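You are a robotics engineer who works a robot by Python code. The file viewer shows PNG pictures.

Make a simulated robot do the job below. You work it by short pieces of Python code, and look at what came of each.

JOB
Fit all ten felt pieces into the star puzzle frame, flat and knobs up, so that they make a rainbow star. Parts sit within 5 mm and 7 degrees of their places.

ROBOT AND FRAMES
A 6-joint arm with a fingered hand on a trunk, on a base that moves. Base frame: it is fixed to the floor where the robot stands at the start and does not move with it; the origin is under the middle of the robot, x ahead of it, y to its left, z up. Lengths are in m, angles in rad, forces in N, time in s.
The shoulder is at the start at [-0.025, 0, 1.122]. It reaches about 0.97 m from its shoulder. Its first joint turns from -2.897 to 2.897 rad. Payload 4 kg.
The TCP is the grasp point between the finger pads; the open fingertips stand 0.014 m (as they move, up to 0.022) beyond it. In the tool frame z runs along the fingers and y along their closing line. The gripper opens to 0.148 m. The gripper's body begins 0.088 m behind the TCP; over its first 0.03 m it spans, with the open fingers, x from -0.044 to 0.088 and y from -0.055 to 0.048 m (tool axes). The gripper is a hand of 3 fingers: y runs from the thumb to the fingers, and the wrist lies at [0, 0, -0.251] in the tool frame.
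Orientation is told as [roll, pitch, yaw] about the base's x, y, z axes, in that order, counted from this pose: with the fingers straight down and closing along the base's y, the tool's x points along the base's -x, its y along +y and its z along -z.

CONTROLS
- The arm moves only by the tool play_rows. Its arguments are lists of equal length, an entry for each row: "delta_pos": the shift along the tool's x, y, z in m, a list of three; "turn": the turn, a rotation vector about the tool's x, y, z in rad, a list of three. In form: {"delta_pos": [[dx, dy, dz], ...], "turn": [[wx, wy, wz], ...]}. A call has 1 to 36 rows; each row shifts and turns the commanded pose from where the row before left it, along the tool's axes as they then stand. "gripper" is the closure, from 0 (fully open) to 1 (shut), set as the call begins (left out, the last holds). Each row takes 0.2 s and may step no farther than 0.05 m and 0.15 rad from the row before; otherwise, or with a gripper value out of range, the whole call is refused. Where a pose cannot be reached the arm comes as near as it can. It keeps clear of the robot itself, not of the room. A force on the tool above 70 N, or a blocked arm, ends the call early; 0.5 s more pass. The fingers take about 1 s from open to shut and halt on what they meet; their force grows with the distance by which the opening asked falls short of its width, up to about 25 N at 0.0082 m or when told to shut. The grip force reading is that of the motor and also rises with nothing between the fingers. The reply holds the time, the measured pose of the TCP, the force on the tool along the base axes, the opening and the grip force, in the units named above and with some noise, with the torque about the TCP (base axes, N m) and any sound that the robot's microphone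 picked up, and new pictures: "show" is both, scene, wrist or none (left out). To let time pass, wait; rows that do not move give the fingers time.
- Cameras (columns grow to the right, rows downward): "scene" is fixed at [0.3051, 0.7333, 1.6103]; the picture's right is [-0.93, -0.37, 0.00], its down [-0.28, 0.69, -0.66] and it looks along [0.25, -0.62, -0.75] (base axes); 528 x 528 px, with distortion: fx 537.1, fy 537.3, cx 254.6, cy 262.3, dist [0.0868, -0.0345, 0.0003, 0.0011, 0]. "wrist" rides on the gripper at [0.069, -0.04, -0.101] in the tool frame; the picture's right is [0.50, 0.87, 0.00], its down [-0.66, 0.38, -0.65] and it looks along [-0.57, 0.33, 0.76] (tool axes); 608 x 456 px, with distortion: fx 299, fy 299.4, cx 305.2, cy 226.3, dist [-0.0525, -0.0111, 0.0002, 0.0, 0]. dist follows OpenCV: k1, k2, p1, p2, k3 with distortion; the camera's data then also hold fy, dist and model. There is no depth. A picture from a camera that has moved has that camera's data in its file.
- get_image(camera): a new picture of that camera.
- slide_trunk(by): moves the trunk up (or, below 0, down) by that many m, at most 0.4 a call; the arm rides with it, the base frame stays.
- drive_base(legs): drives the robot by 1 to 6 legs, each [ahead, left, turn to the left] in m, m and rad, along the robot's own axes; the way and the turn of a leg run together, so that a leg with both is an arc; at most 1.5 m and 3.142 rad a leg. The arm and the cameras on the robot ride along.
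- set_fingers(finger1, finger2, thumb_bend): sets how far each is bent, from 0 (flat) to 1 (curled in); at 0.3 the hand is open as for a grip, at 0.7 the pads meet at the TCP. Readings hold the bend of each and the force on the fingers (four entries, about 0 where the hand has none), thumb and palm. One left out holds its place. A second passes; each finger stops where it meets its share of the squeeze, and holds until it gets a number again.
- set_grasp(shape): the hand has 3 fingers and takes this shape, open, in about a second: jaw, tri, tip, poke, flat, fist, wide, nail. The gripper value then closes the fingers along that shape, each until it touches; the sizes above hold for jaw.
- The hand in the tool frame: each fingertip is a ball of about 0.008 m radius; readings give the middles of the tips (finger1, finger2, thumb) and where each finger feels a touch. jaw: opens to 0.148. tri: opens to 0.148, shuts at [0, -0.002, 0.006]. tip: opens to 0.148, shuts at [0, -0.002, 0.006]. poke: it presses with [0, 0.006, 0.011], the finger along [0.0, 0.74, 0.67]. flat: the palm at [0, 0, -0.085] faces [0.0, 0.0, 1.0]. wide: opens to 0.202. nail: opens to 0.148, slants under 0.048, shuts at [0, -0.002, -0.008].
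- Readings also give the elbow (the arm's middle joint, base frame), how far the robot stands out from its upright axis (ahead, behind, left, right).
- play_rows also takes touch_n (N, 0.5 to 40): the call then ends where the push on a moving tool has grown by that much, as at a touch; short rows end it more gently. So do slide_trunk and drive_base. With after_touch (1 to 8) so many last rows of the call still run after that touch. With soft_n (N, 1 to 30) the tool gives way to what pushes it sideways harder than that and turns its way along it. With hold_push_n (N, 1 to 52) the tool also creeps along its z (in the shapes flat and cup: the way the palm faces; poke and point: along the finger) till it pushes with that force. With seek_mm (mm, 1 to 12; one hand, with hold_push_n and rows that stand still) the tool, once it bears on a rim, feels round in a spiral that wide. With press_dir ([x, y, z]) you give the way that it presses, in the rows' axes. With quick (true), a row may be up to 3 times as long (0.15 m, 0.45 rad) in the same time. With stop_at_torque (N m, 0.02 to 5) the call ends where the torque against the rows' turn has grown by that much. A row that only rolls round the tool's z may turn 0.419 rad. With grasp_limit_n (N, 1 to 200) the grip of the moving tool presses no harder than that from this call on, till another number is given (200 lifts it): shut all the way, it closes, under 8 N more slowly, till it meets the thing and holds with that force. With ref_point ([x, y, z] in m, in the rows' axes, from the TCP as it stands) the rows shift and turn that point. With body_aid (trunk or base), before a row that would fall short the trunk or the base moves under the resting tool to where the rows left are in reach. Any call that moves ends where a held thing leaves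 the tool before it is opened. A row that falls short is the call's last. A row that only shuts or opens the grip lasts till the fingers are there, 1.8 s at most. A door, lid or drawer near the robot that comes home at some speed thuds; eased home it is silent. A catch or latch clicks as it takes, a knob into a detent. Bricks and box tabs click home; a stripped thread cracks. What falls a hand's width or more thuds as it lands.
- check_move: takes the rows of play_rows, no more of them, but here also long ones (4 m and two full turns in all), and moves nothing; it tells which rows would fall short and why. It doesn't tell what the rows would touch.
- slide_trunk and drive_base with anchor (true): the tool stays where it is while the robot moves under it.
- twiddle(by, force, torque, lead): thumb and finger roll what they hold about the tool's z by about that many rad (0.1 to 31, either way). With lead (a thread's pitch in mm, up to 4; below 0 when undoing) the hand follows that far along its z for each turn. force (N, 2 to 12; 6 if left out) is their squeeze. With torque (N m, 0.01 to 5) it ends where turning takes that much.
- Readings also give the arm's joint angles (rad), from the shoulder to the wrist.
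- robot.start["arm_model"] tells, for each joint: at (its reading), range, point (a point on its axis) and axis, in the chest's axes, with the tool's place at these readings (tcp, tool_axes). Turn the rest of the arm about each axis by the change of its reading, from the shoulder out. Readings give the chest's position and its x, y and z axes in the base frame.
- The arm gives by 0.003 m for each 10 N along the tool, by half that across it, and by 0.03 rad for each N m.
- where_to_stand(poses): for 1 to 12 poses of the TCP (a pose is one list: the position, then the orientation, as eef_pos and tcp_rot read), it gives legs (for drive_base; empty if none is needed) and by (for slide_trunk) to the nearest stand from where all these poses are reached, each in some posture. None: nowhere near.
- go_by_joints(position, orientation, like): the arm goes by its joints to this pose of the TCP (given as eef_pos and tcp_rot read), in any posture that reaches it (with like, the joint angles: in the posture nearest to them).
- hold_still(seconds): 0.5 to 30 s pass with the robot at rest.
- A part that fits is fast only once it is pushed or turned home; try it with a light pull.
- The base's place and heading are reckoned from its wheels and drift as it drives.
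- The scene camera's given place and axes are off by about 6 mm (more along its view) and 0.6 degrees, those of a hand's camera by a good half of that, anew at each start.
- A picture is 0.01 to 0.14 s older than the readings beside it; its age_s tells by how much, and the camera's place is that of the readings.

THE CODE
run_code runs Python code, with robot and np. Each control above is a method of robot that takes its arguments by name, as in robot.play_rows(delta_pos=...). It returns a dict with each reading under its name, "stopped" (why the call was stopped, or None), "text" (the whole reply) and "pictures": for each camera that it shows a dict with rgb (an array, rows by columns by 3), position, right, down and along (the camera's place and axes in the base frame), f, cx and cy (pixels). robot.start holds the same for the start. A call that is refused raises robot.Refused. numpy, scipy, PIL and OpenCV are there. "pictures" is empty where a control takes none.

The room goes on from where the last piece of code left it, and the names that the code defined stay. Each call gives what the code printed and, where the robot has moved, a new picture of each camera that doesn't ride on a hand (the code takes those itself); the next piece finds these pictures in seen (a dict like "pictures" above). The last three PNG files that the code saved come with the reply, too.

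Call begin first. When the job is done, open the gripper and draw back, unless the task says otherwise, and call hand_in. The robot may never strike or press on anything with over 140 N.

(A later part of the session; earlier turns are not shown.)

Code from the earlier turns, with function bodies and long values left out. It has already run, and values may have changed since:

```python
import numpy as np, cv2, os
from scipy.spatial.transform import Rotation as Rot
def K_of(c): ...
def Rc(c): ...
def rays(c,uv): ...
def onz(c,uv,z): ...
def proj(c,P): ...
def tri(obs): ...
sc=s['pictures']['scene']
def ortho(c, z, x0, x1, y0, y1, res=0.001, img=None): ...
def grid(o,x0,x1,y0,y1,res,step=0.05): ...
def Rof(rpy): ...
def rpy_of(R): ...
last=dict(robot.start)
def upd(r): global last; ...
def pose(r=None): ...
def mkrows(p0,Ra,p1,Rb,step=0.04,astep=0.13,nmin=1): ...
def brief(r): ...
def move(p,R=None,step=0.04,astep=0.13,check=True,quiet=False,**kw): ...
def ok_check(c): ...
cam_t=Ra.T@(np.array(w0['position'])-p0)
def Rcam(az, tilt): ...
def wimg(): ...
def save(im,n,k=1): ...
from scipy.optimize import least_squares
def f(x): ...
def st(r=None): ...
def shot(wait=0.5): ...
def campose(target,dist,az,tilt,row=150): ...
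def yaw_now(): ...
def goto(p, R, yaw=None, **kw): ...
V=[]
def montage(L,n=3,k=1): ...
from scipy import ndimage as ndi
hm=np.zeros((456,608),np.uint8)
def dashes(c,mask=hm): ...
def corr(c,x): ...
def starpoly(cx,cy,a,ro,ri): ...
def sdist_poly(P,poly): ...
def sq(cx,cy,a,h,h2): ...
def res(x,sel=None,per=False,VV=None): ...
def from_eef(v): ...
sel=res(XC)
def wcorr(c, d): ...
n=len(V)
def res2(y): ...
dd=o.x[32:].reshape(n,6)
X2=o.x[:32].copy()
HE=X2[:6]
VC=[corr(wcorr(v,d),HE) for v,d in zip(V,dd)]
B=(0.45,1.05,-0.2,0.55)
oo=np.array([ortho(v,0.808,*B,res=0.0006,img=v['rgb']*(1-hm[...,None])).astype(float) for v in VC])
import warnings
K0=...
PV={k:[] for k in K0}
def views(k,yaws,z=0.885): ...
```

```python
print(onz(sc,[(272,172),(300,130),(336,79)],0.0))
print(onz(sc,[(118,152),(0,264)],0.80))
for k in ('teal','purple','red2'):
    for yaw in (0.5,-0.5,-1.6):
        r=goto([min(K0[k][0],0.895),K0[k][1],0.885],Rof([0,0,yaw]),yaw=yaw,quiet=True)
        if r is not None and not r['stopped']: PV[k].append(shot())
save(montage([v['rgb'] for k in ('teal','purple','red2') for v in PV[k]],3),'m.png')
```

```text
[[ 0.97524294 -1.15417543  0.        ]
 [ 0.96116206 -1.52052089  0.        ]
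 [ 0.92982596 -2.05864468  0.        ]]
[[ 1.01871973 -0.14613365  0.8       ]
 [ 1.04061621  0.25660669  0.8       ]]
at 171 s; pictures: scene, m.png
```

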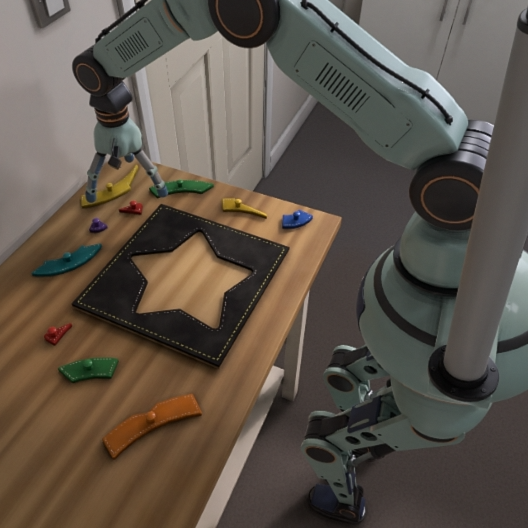

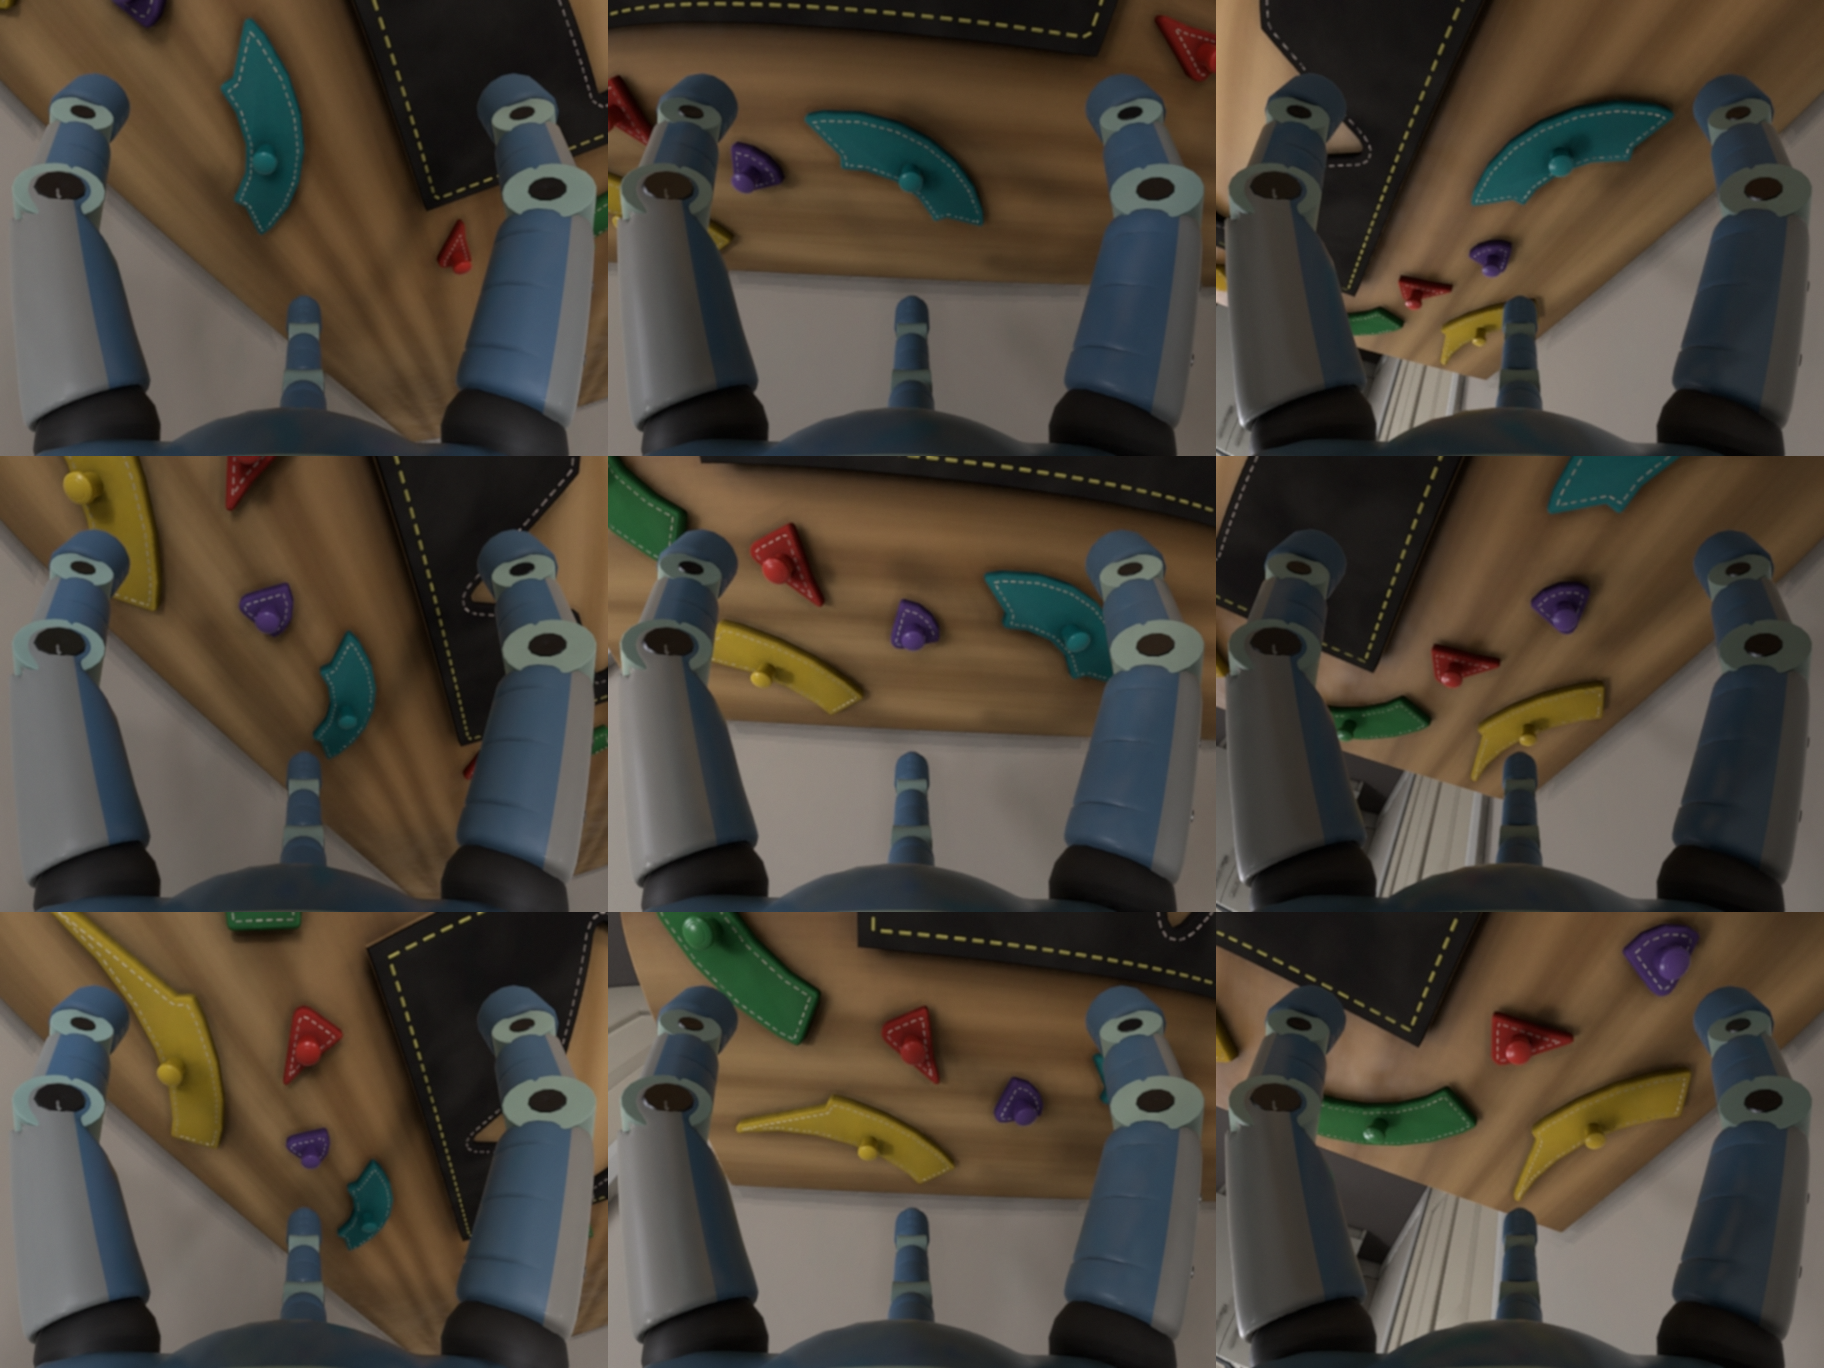

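```python
goto([0.84,0.0,0.92],Rof([0,0,-3.67]),yaw=-3.67,quiet=True)
new=[]
for k,tg,az,tilt,d,row in [('yellowL',(0.955,-0.04),180,8,0.22,170),('red2',K0['red2'],180,25,0.2,150),('purple',K0['purple'],180,18,0.2,150),('teal',K0['teal'],180,16,0.21,160),('yellowL',(0.955,-0.04),-150,8,0.22,170)]:
    pp,RR=campose([*tg,0.81],d,az,tilt,row)
    tips=np.array(last['fingertips'])@RR.T+pp
    print(k,pp.round(3),(pp+RR@cam_t).round(3),tips[:,2].min().round(3),tips[:,0].max().round(3))
    if tips[:,2].min()<0.86: pp[2]+=0.86-tips[:,2].min()
    r=goto(pp,RR,quiet=True)
    if r is not None and not r['stopped']: PV[k].append(shot());new.append(PV[k][-1])
save(montage([v['rgb'] for v in new],3),'m.png')
```

```text
yellowL [ 0.932 -0.041  0.904] [ 0.945 -0.04   1.03 ] 0.854 0.97
red2 [0.87  0.007 0.89 ] [0.919 0.008 1.007] 0.861 0.911
purple [0.902 0.084 0.888] [0.936 0.085 1.01 ] 0.85 0.942
teal [0.903 0.194 0.896] [0.933 0.195 1.02 ] 0.857 0.943
yellowL [ 0.936 -0.052  0.904] [ 0.946 -0.045  1.03 ] 0.854 1.004
at 183 s; pictures: scene, m.png
```

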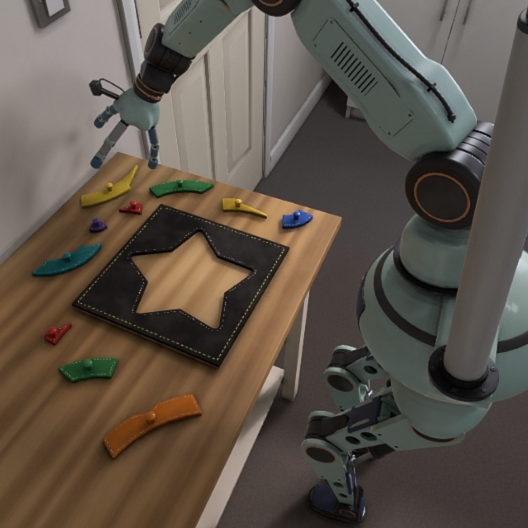

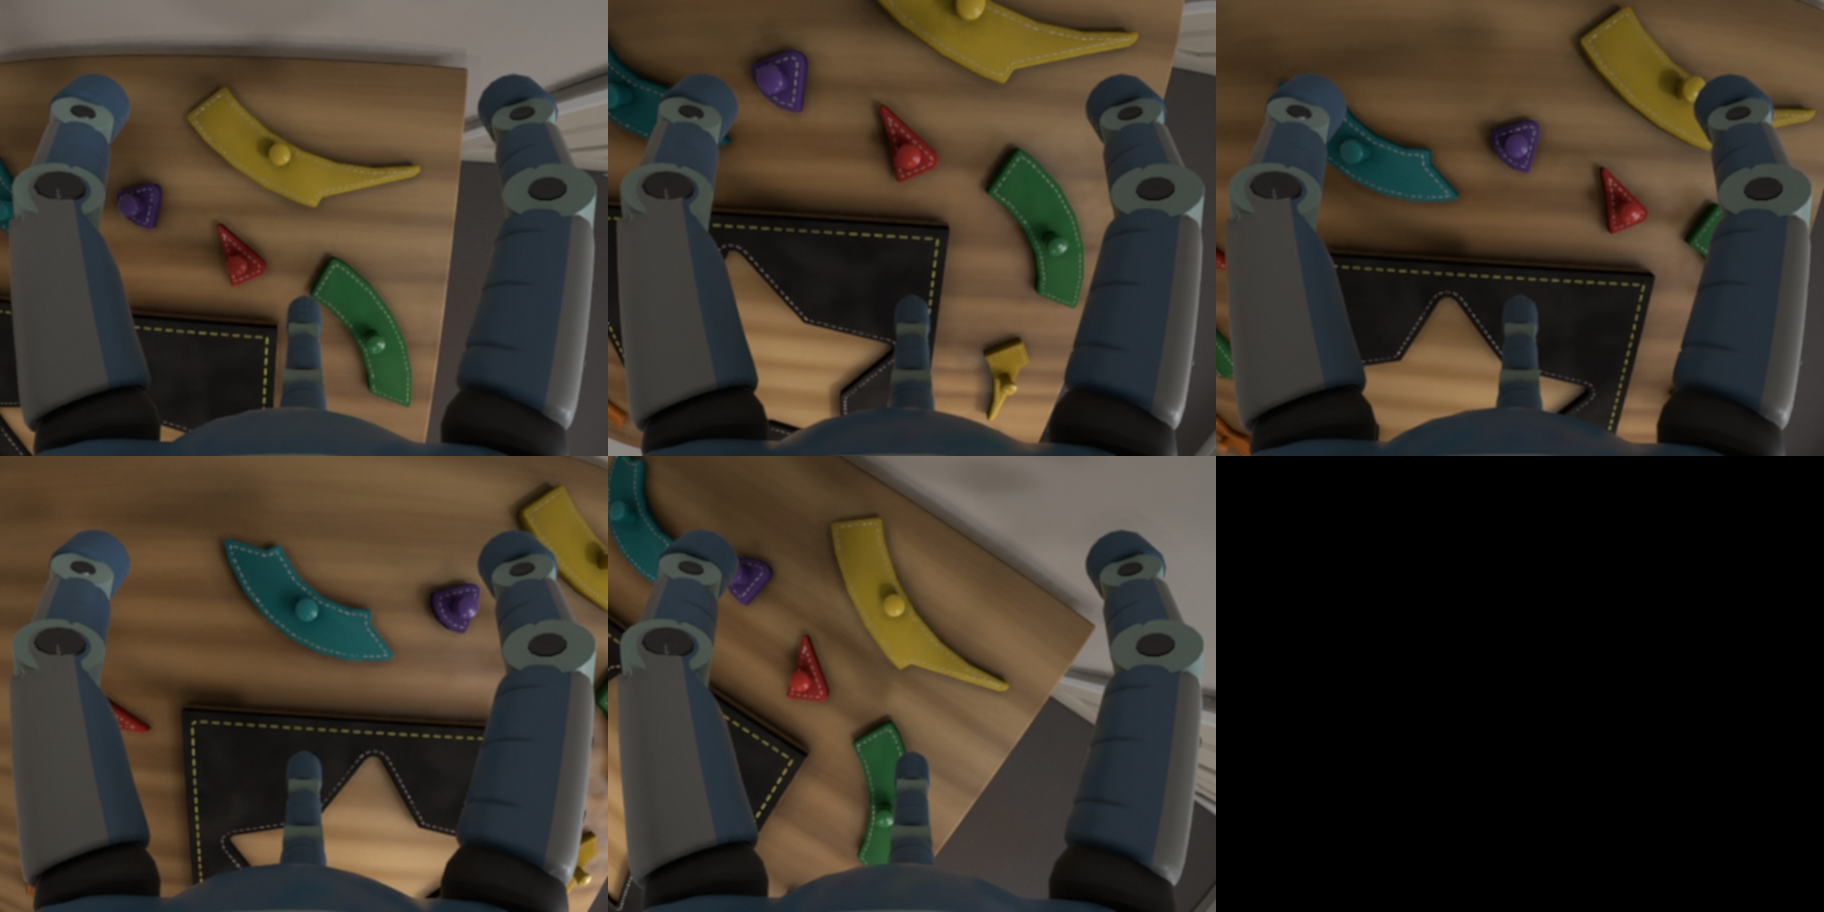

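```python
goto([0.8,0.0,0.95],Rof([0,0,-3.2]),yaw=-3.2,quiet=True)
allv=V+[v for k in PV for v in PV[k]]
T_t=np.mean([v['R'].T@(v['position']-v['p']) for v in allv],0)
T_R=Rot.from_matrix([v['R'].T@Rc(v) for v in allv]).mean().as_matrix()
print(T_t,T_R)
def setR(c,R): c['right'],c['down'],c['along']=R.T;return c
def avg(v):
    c=dict(v)
    c['position']=(np.array(v['position'])+v['p']+v['R']@T_t)/2
    return setR(c,Rot.from_matrix([Rc(v),v['R']@T_R]).mean().as_matrix())
VA=[avg(v) for v in V]
def res2(y):
    d=y[32:].reshape(n,6)
    VV=[wcorr(v,dd) for v,dd in zip(VA,d)]
    return np.r_[res(y[:32],sel,False,VV),(d[:,:3]/0.0004*0.15).ravel(),(d[:,3:]/0.001*0.15).ravel()]
n=len(V)
o=least_squares(res2,np.r_[X2,np.zeros(6*n)],loss='soft_l1',f_scale=0.3,x_scale=0.01,max_nfev=20)
X2=o.x[:32].copy();dd=o.x[32:].reshape(n,6);print(X2[:12].round(4),dd.std(0).round(5))
ZF=X2[6];SQ=sq(*X2[7:12]);SV=X2[12:].reshape(10,2);HE=X2[:6]
VC=[corr(wcorr(v,d),HE) for v,d in zip(VA,dd)]
# true camera in the tool frame
C_t=T_t+T_R@HE[:3];C_R=T_R@Rot.from_rotvec(HE[3:6]).as_matrix();print(C_t)
def best(v): return corr(avg(v),HE)
def hp(im):
    g=cv2.GaussianBlur(im.astype(np.float32).min(2),(0,0),0.6)
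    return g-cv2.morphologyEx(g,cv2.MORPH_OPEN,cv2.getStructuringElement(cv2.MORPH_ELLIPSE,(5,5)))
for k in PV:
    kx,ky=K0[k];h=0.03 if k in('red1','red2','purple') else 0.07
    B=(kx-h,kx+h,ky-h,ky+h);sc_=[]
    zs=np.arange(0.798,0.818,0.001)
    for z in zs:
        oo=[cv2.GaussianBlur(ortho(best(v),z,*B,res=0.0005,img=hp(v['rgb'])*(1-hm)),(0,0),1) for v in PV[k]]
        oo=np.array([(a-a.mean())/a.std() for a in oo]);sc_.append(oo.mean(0).var())
    print(k,zs[np.argmax(sc_)].round(4),np.round(sc_,2))
```

```text
[ 0.06892104 -0.03978888 -0.10035549] [[ 0.49999555 -0.65543412 -0.5660482 ]
 [ 0.86602795  0.37826271  0.3269754 ]
 [-0.00019591 -0.65369981  0.75675393]]
[ 0.0011  0.004   0.002   0.0049 -0.0018 -0.0016  0.8164  0.6831  0.1441 -0.0658  0.1468  0.1469] [0.00029 0.00032 0.00032 0.001   0.0007  0.00058]
[ 0.06566847 -0.03665485 -0.10146141]
orange 0.81 [0.3  0.31 0.33 0.35 0.36 0.37 0.36 0.36 0.39 0.45 0.57 0.69 0.77 0.75 0.65 0.52 0.42 0.37 0.36 0.37]
greenS 0.81 [0.3  0.31 0.33 0.34 0.35 0.36 0.37 0.38 0.42 0.51 0.65 0.8  0.87 0.81 0.66 0.51 0.42 0.38 0.36 0.36]
red1 0.809 [0.31 0.32 0.33 0.35 0.36 0.37 0.39 0.41 0.45 0.52 0.59 0.63 0.62 0.55 0.47 0.41 0.39 0.38 0.39 0.39]
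teal 0.811 [0.35 0.36 0.36 0.37 0.38 0.4  0.41 0.44 0.47 0.51 0.57 0.63 0.69 0.72 0.71 0.67 0.62 0.58 0.54 0.52]
purple 0.81 [0.34 0.34 0.35 0.36 0.38 0.39 0.41 0.43 0.47 0.51 0.57 0.61 0.62 0.59 0.55 0.52 0.49 0.47 0.46 0.45]
red2 0.812 [0.35 0.35 0.36 0.36 0.36 0.36 0.37 0.38 0.4  0.44 0.49 0.57 0.66 0.73 0.75 0.71 0.62 0.53 0.45 0.41]
yellowL 0.812 [0.92 0.92 0.93 0.93 0.94 0.94 0.94 0.94 0.95 0.95 0.95 0.95 0.95 0.95 0.95 0.95 0.95 0.95 0.95 0.95]
greenL 0.811 [0.3  0.31 0.32 0.32 0.33 0.34 0.34 0.35 0.37 0.42 0.51 0.62 0.71 0.71 0.64 0.54 0.46 0.41 0.38 0.36]
yellowS 0.81 [0.33 0.34 0.35 0.36 0.37 0.38 0.38 0.39 0.41 0.44 0.49 0.54 0.57 0.56 0.52 0.46 0.41 0.37 0.34 0.32]
blue 0.811 [0.34 0.35 0.36 0.36 0.36 0.37 0.38 0.41 0.44 0.49 0.54 0.59 0.62 0.62 0.6  0.57 0.52 0.48 0.48 0.48]
at 185 s; pictures: scene
```

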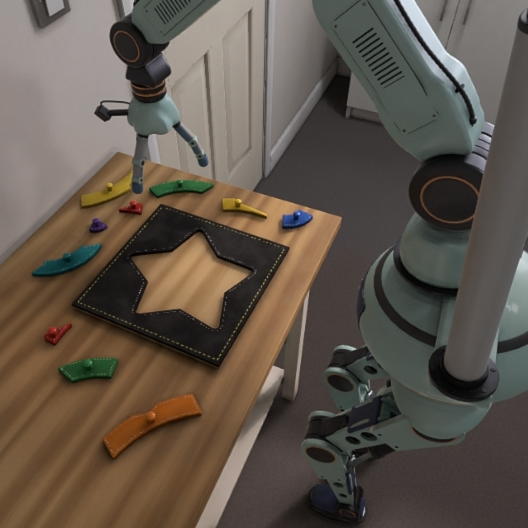

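```python
ZP=0.8105
RES=0.00025
def pviews(k):
    L=list(PV[k])
    if k=='yellowL': L=L+PV['red2'][:3]
    if k=='purple': L=L+[PV['yellowL'][0],PV['teal'][3],PV['red2'][3]]
    return L
def box(k):
    kx,ky=K0[k];h=0.05 if k in('red1','red2','purple','blue') else 0.11
    return (kx-h,kx+h,ky-h,ky+h)
tiles=[]
for k in PV:
    kx,ky=K0[k];B=(kx-0.11,kx+0.11,ky-0.11,ky+0.11)
    oo=np.array([ortho(best(v),ZP,*B,res=0.0005,img=v['rgb']*(1-hm[...,None]))[:440,:440].astype(float) for v in pviews(k)])
    oo[oo.sum(3)<12]=np.nan
    tiles.append(np.nan_to_num(np.nanmedian(oo,0)*1.3).clip(0,255).astype(np.uint8))
save(montage(tiles,4),'m.png')
v=PV['red2'][1];save(np.ascontiguousarray(PV['greenL'][0]['rgb'][100:280,130:350]),'m2.png',5)
save(np.ascontiguousarray(V[6]['rgb'][280:400,120:430]),'m3.png',5)
```

```text
at 185 s; pictures: m.png, m2.png, m3.png
```

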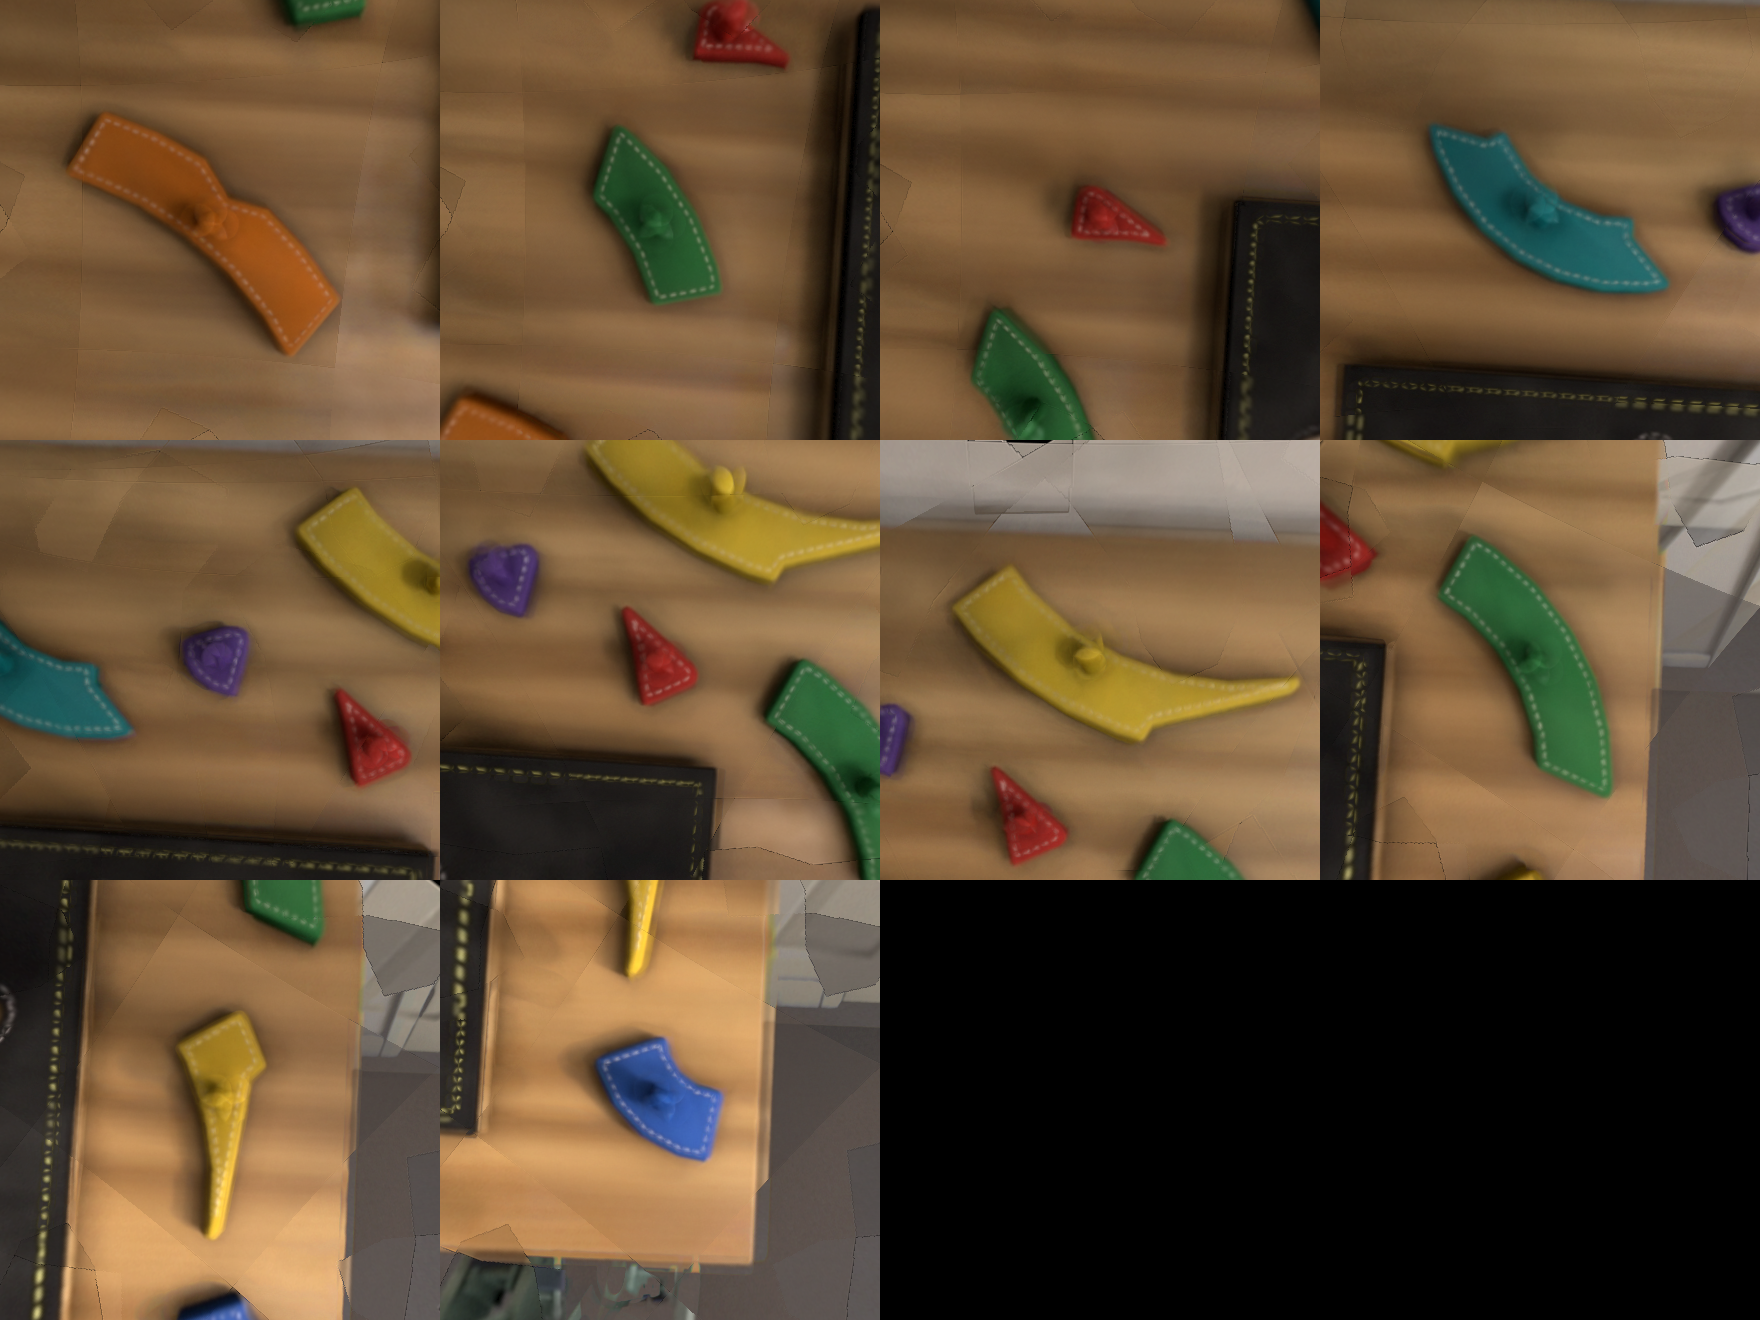

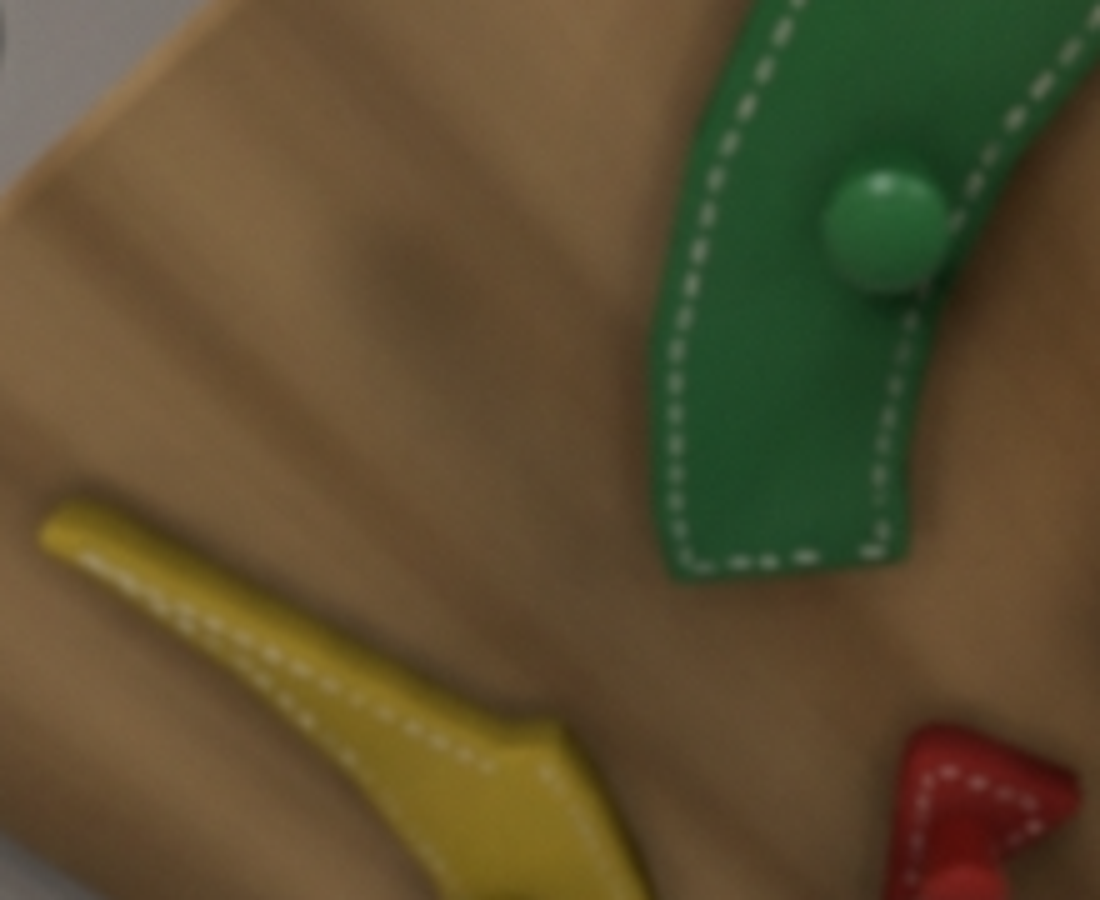

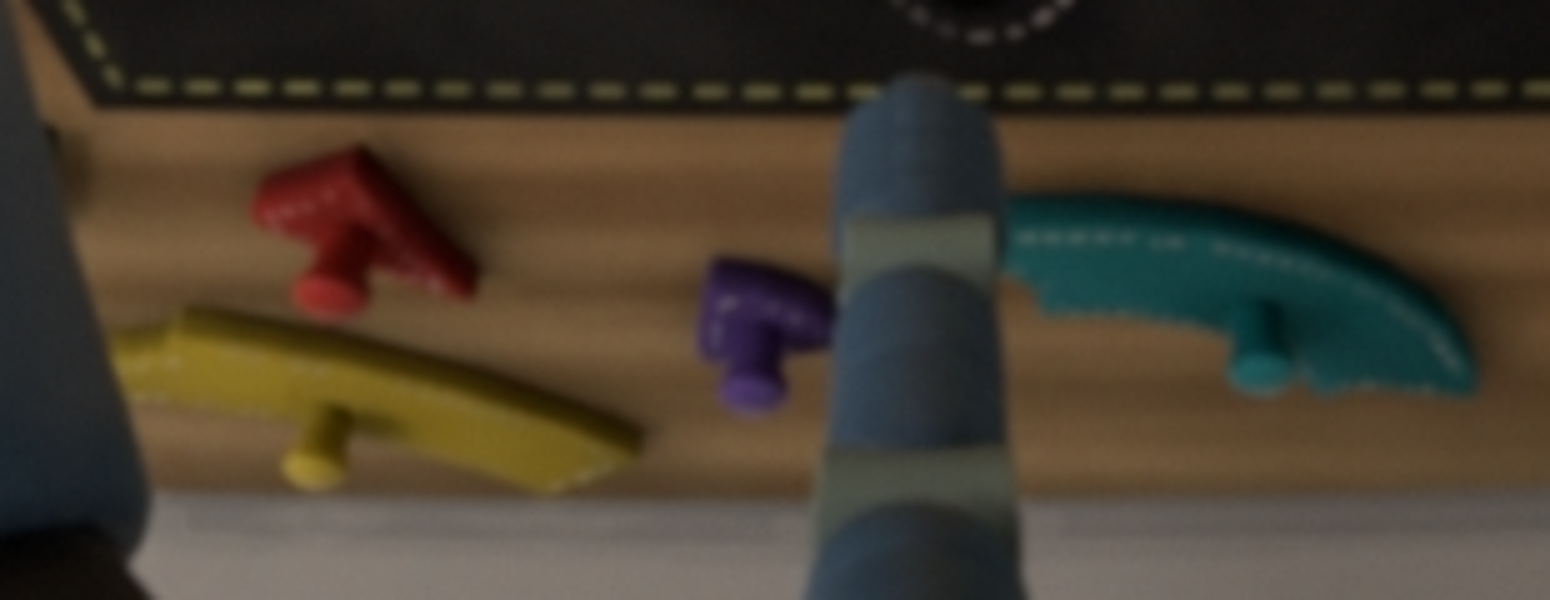

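```python
def colscore(im,k):
    f=im.astype(np.float32);R,G,Bb=f[...,0],f[...,1],f[...,2]
    # linear scores, positive on the piece, negative on wood
    if k.startswith('green'): s_=G-1.05*R
    elif k=='teal': s_=(G+Bb)/2-0.95*R
    elif k=='blue': s_=Bb-0.9*R
    elif k=='purple': s_=Bb-1.0*G
    elif k.startswith('red'): s_=0.5*R-G
    elif k=='orange': s_=0.40*R-0.25*G-Bb
    else: s_=0.9*G-0.22*R-1.4*Bb
    return s_
def px2xy(B,res,rc): rc=np.array(rc,float);return np.c_[B[1]-rc[:,0]*res,B[3]-rc[:,1]*res]
def xy2px(B,res,P): P=np.array(P,float);return np.c_[(B[3]-P[:,1])/res,(B[1]-P[:,0])/res]
OUT={};tiles=[]
for k in PV:
    B=box(k);L=pviews(k)
    ims=[ortho(best(v),ZP,*B,res=RES) for v in L]
    val=[ortho(best(v),ZP,*B,res=RES,img=np.pad(1-hm[2:-2,2:-2],2).astype(np.float32))>0.99 for v in L]
    S=[cv2.GaussianBlur(colscore(i,k),(0,0),1.5) for i in ims]
    M=[(s_>0)|~v_ for s_,v_ in zip(S,val)]
    M=[ndi.binary_closing(m,iterations=5,border_value=0) for m in M]
    m=np.all(M,0);lab,_=ndi.label(m);h=m.shape[0]//2
    m=ndi.binary_fill_holes(lab==np.bincount(lab[h-20:h+20,h-20:h+20].ravel())[1:].argmax()+1)
    m=cv2.GaussianBlur(m.astype(np.float32),(0,0),1.5)>0.5
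    cs,_=cv2.findContours(m.astype(np.uint8),cv2.RETR_EXTERNAL,cv2.CHAIN_APPROX_NONE);c_=max(cs,key=len)[:,0]
    OUT[k]=px2xy(B,RES,c_[:,::-1])
    oo=np.array(ims,float);oo[~np.array(val)]=np.nan
    t=np.nan_to_num(np.nanmedian(oo,0)*1.3).clip(0,255).astype(np.uint8);t[c_[:,1],c_[:,0]]=255
    x_,y_,w_,h_=cv2.boundingRect(c_);t=t[max(0,y_-15):y_+h_+15,max(0,x_-15):x_+w_+15]
    T=np.zeros((560,740,3),np.uint8);T[:t.shape[0],:t.shape[1]]=t[:560,:740];tiles.append(T)
    print(k,m.sum()*RES**2*1e4)
save(montage(tiles[:4],2),'m.png');save(montage(tiles[4:8],2),'m2.png');save(montage(tiles[8:],2),'m3.png')
```

```text
orange 46.541875
greenS 28.613124999999997
red1 6.968125
teal 42.724375
purple 7.609999999999999
red2 8.675625
yellowL 44.54375
greenL 45.56875
yellowS 18.724375
blue 21.34375
at 185 s; pictures: m.png, m2.png, m3.png
```

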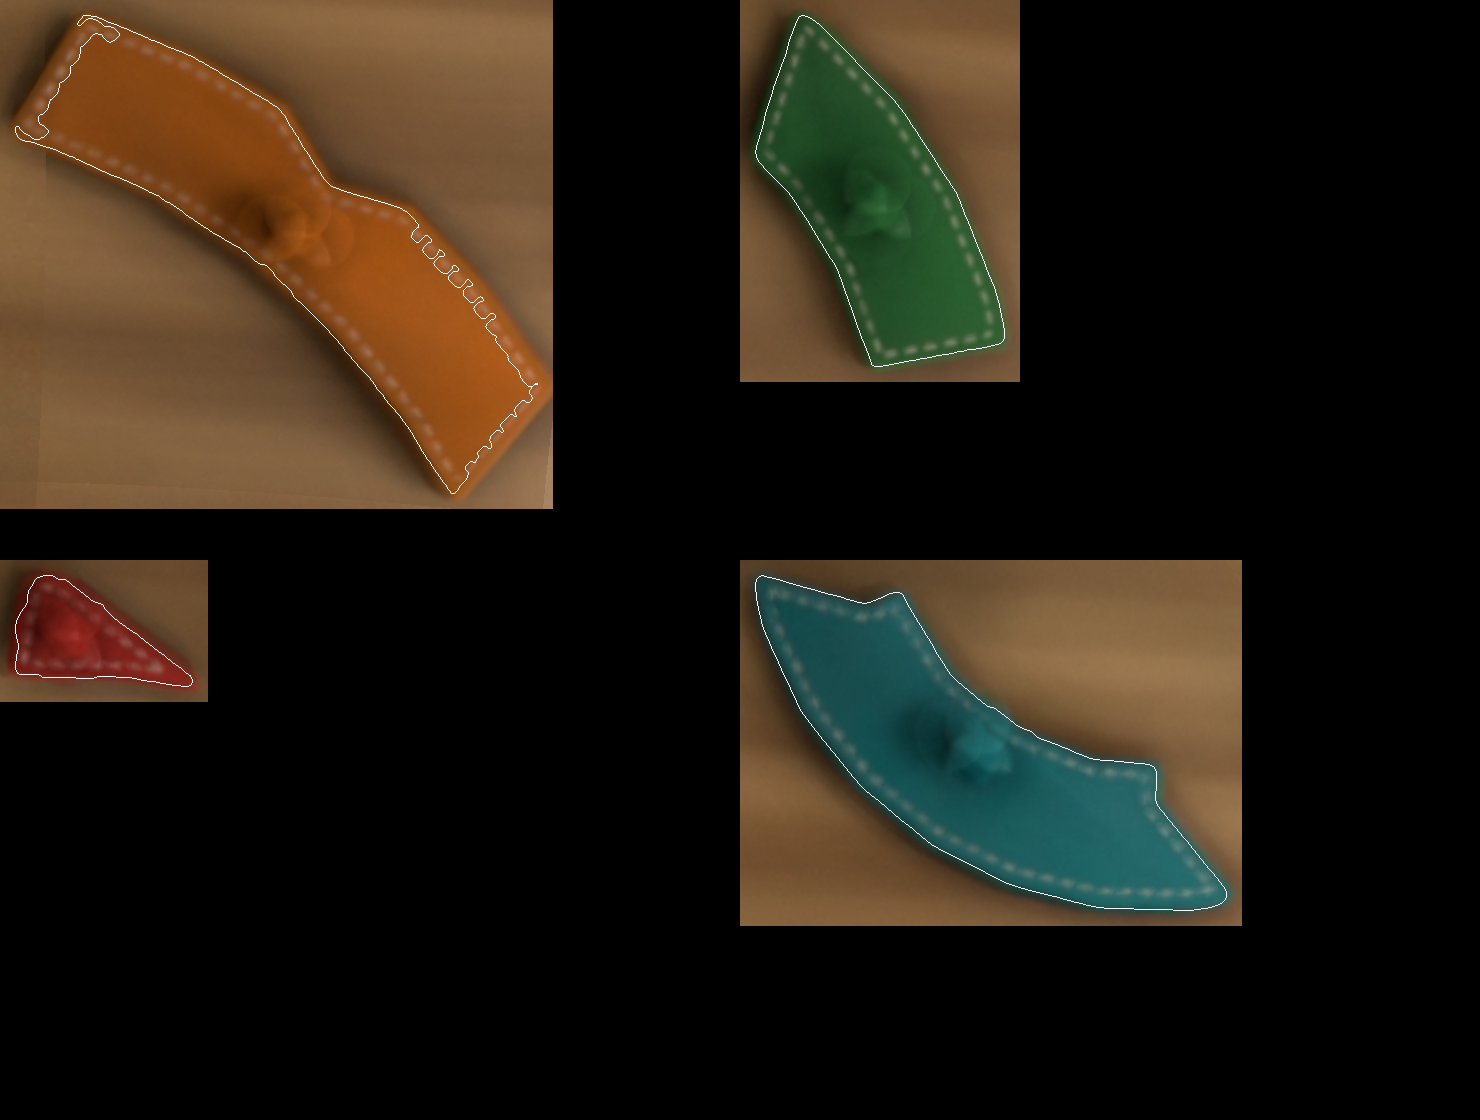

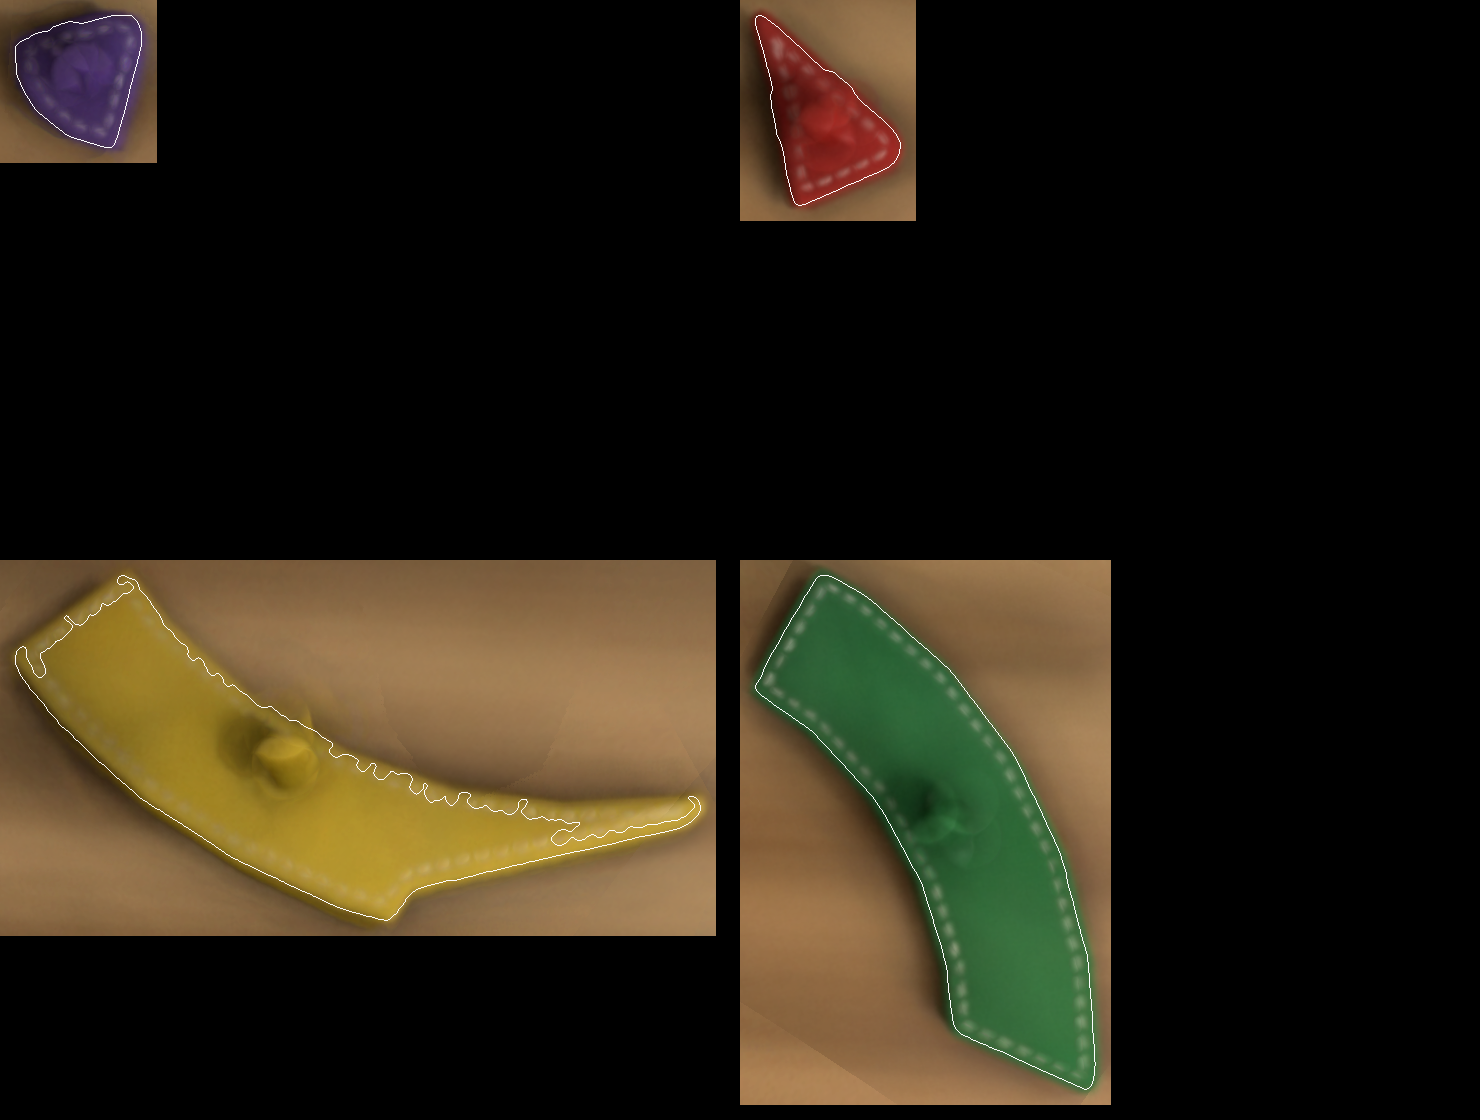

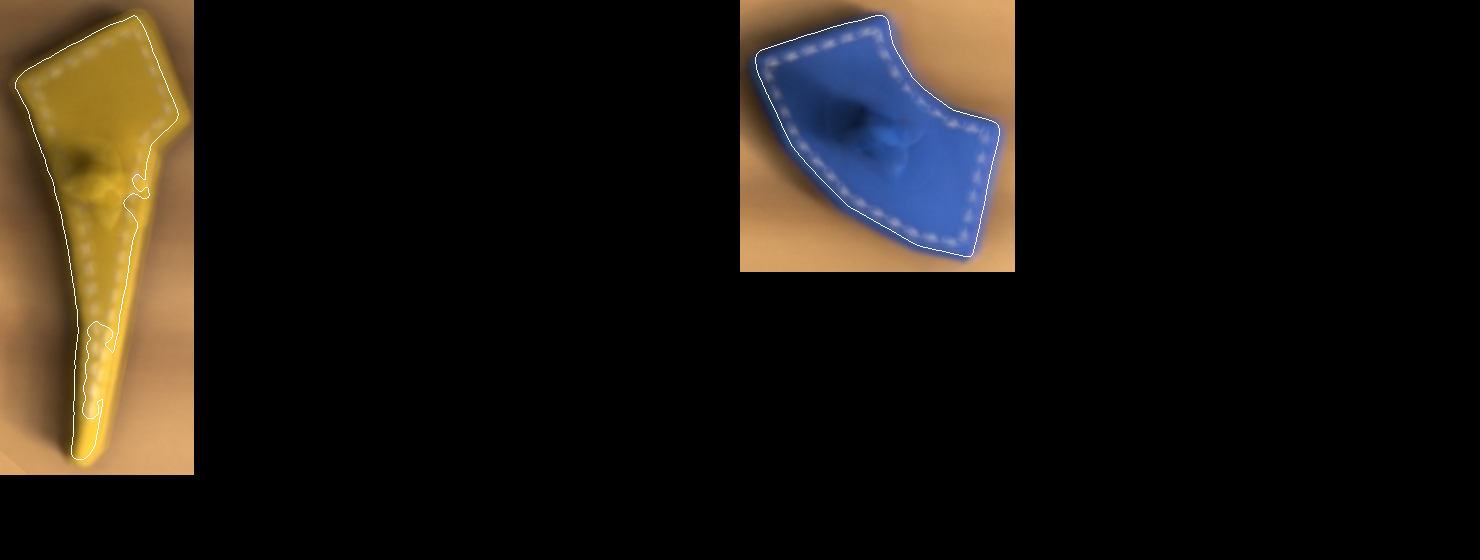

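```python
def destitch(im):
    ke=cv2.getStructuringElement(cv2.MORPH_ELLIPSE,(5,5))
    f=im.astype(np.float32)
    return np.stack([cv2.morphologyEx(f[...,i],cv2.MORPH_OPEN,ke) if i==2 else f[...,i] for i in range(3)],2)
def pscore(v,k):
    f=destitch(v['rgb']);R,G,Bb=f[...,0],f[...,1],f[...,2]
    if k=='orange': return 0.31*R-Bb
    return 0.46*G-Bb
tiles=[]
for k in ('orange','yellowL','yellowS'):
    B=box(k);L=pviews(k)
    ims=[ortho(best(v),ZP,*B,res=RES) for v in L]
    val=[ortho(best(v),ZP,*B,res=RES,img=np.pad(1-hm[2:-2,2:-2],2).astype(np.float32))>0.99 for v in L]
    S=[cv2.GaussianBlur(ortho(best(v),ZP,*B,res=RES,img=pscore(v,k)),(0,0),1.5) for v in L]
    M=[(s_>0)|~v_ for s_,v_ in zip(S,val)]
    M=[ndi.binary_closing(m,iterations=5,border_value=0) for m in M]
    m=np.all(M,0);lab,_=ndi.label(m);h=m.shape[0]//2
    m=ndi.binary_fill_holes(lab==np.bincount(lab[h-20:h+20,h-20:h+20].ravel())[1:].argmax()+1)
    m=cv2.GaussianBlur(m.astype(np.float32),(0,0),1.5)>0.5
    cs,_=cv2.findContours(m.astype(np.uint8),cv2.RETR_EXTERNAL,cv2.CHAIN_APPROX_NONE);c_=max(cs,key=len)[:,0]
    OUT[k]=px2xy(B,RES,c_[:,::-1])
    oo=np.array(ims,float);oo[~np.array(val)]=np.nan
    t=np.nan_to_num(np.nanmedian(oo,0)*1.3).clip(0,255).astype(np.uint8);t[c_[:,1],c_[:,0]]=255
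    x_,y_,w_,h_=cv2.boundingRect(c_);t=t[max(0,y_-15):y_+h_+15,max(0,x_-15):x_+w_+15]
    T=np.zeros((560,740,3),np.uint8);T[:t.shape[0],:t.shape[1]]=t[:560,:740];tiles.append(T)
save(montage(tiles,2),'m.png')
# offset of the opening's top edge from the stitch line, per star edge, from views in which that wall is hidden
for i in range(10):
    a,b=SV[i],SV[(i+1)%10];u=(b-a)/np.linalg.norm(b-a);nin=np.array([-u[1],u[0]]);o_=[]
    for v in VC:
        ds=[]
        for t in np.linspace(0.3,0.7,9):
            P=a+t*(b-a);dc=(v['position'][:2]-P)@nin
            ss=np.arange(0.003,0.012,0.0001);uv=proj(v,np.c_[P+ss[:,None]*nin,np.full(len(ss),ZF)])
            if uv.min()<3 or uv[:,0].max()>604 or uv[:,1].max()>452 or hm[uv[:,1].astype(int),uv[:,0].astype(int)].any(): continue
            g=ndi.map_coordinates(v['rgb'][...,0].astype(float),uv.T[::-1],order=3)
            gr=ndi.gaussian_filter1d(g,4,order=1);ds.append(ss[gr.argmax()])
        if len(ds)>3:o_.append((round(dc/(v['position'][2]-ZF),2),round(np.median(ds)*1000,1)))
    print(i,[(float(a_),float(b_)) for a_,b_ in sorted(o_)])
```

```text
0 [(-0.28, 4.8), (0.16, 6.2), (0.19, 6.3), (0.21, 6.5), (0.26, 6.7), (0.28, 6.8), (0.29, 7.0), (0.39, 7.5), (0.45, 8.1), (0.72, 9.7), (0.91, 10.9), (0.96, 11.0)]
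1 [(-0.4, 4.7), (0.08, 5.7), (0.1, 5.7), (0.21, 6.4), (0.25, 6.7), (0.27, 6.7), (0.27, 6.8), (0.74, 9.7), (0.91, 11.0), (1.0, 11.1)]
2 [(-0.3, 4.8), (0.32, 7.4), (0.33, 7.2), (0.33, 7.3), (0.36, 7.4), (0.4, 7.6), (0.56, 8.8), (0.57, 8.7), (0.88, 10.7), (1.04, 11.2)]
3 [(-0.06, 4.9), (0.1, 5.7), (0.24, 6.6), (0.25, 6.4), (0.29, 6.9), (0.31, 7.1), (0.66, 9.2), (0.99, 11.1)]
4 [(-0.07, 5.8), (0.32, 7.4), (0.32, 7.8), (0.34, 7.7), (0.38, 7.8), (0.42, 7.9), (0.92, 10.8), (1.03, 11.2), (1.27, 11.3)]
5 [(-0.35, 4.9), (0.3, 7.1), (0.34, 7.4), (0.35, 7.5), (0.36, 7.5), (0.37, 7.4), (0.46, 7.9), (0.62, 9.2), (0.86, 10.4), (1.03, 10.9), (1.13, 11.3)]
6 [(0.24, 7.1), (0.25, 7.6), (0.27, 7.1), (0.27, 7.5), (0.28, 7.4), (0.31, 7.4), (0.42, 8.3), (0.78, 10.2), (0.79, 10.0), (0.83, 10.8), (0.93, 11.1)]
7 [(0.23, 10.7), (0.28, 7.8), (0.29, 7.7), (0.31, 7.6), (0.32, 7.4), (0.32, 7.8), (0.35, 7.7), (0.35, 7.8), (0.63, 9.9), (0.79, 10.4), (0.99, 11.2), (1.17, 11.3)]
8 [(0.09, 5.6), (0.14, 6.1), (0.15, 6.0), (0.22, 6.4), (0.25, 6.6), (0.25, 6.8), (0.26, 6.7), (0.5, 8.3), (0.6, 8.9), (0.69, 9.4), (0.9, 10.8), (1.22, 11.2)]
9 [(-0.19, 5.3), (0.14, 6.3), (0.16, 6.5), (0.24, 7.0), (0.26, 7.0), (0.27, 6.9), (0.27, 7.2), (0.3, 7.4), (0.49, 8.6), (0.72, 9.6), (0.91, 10.9)]
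at 185 s; pictures: m.png
```

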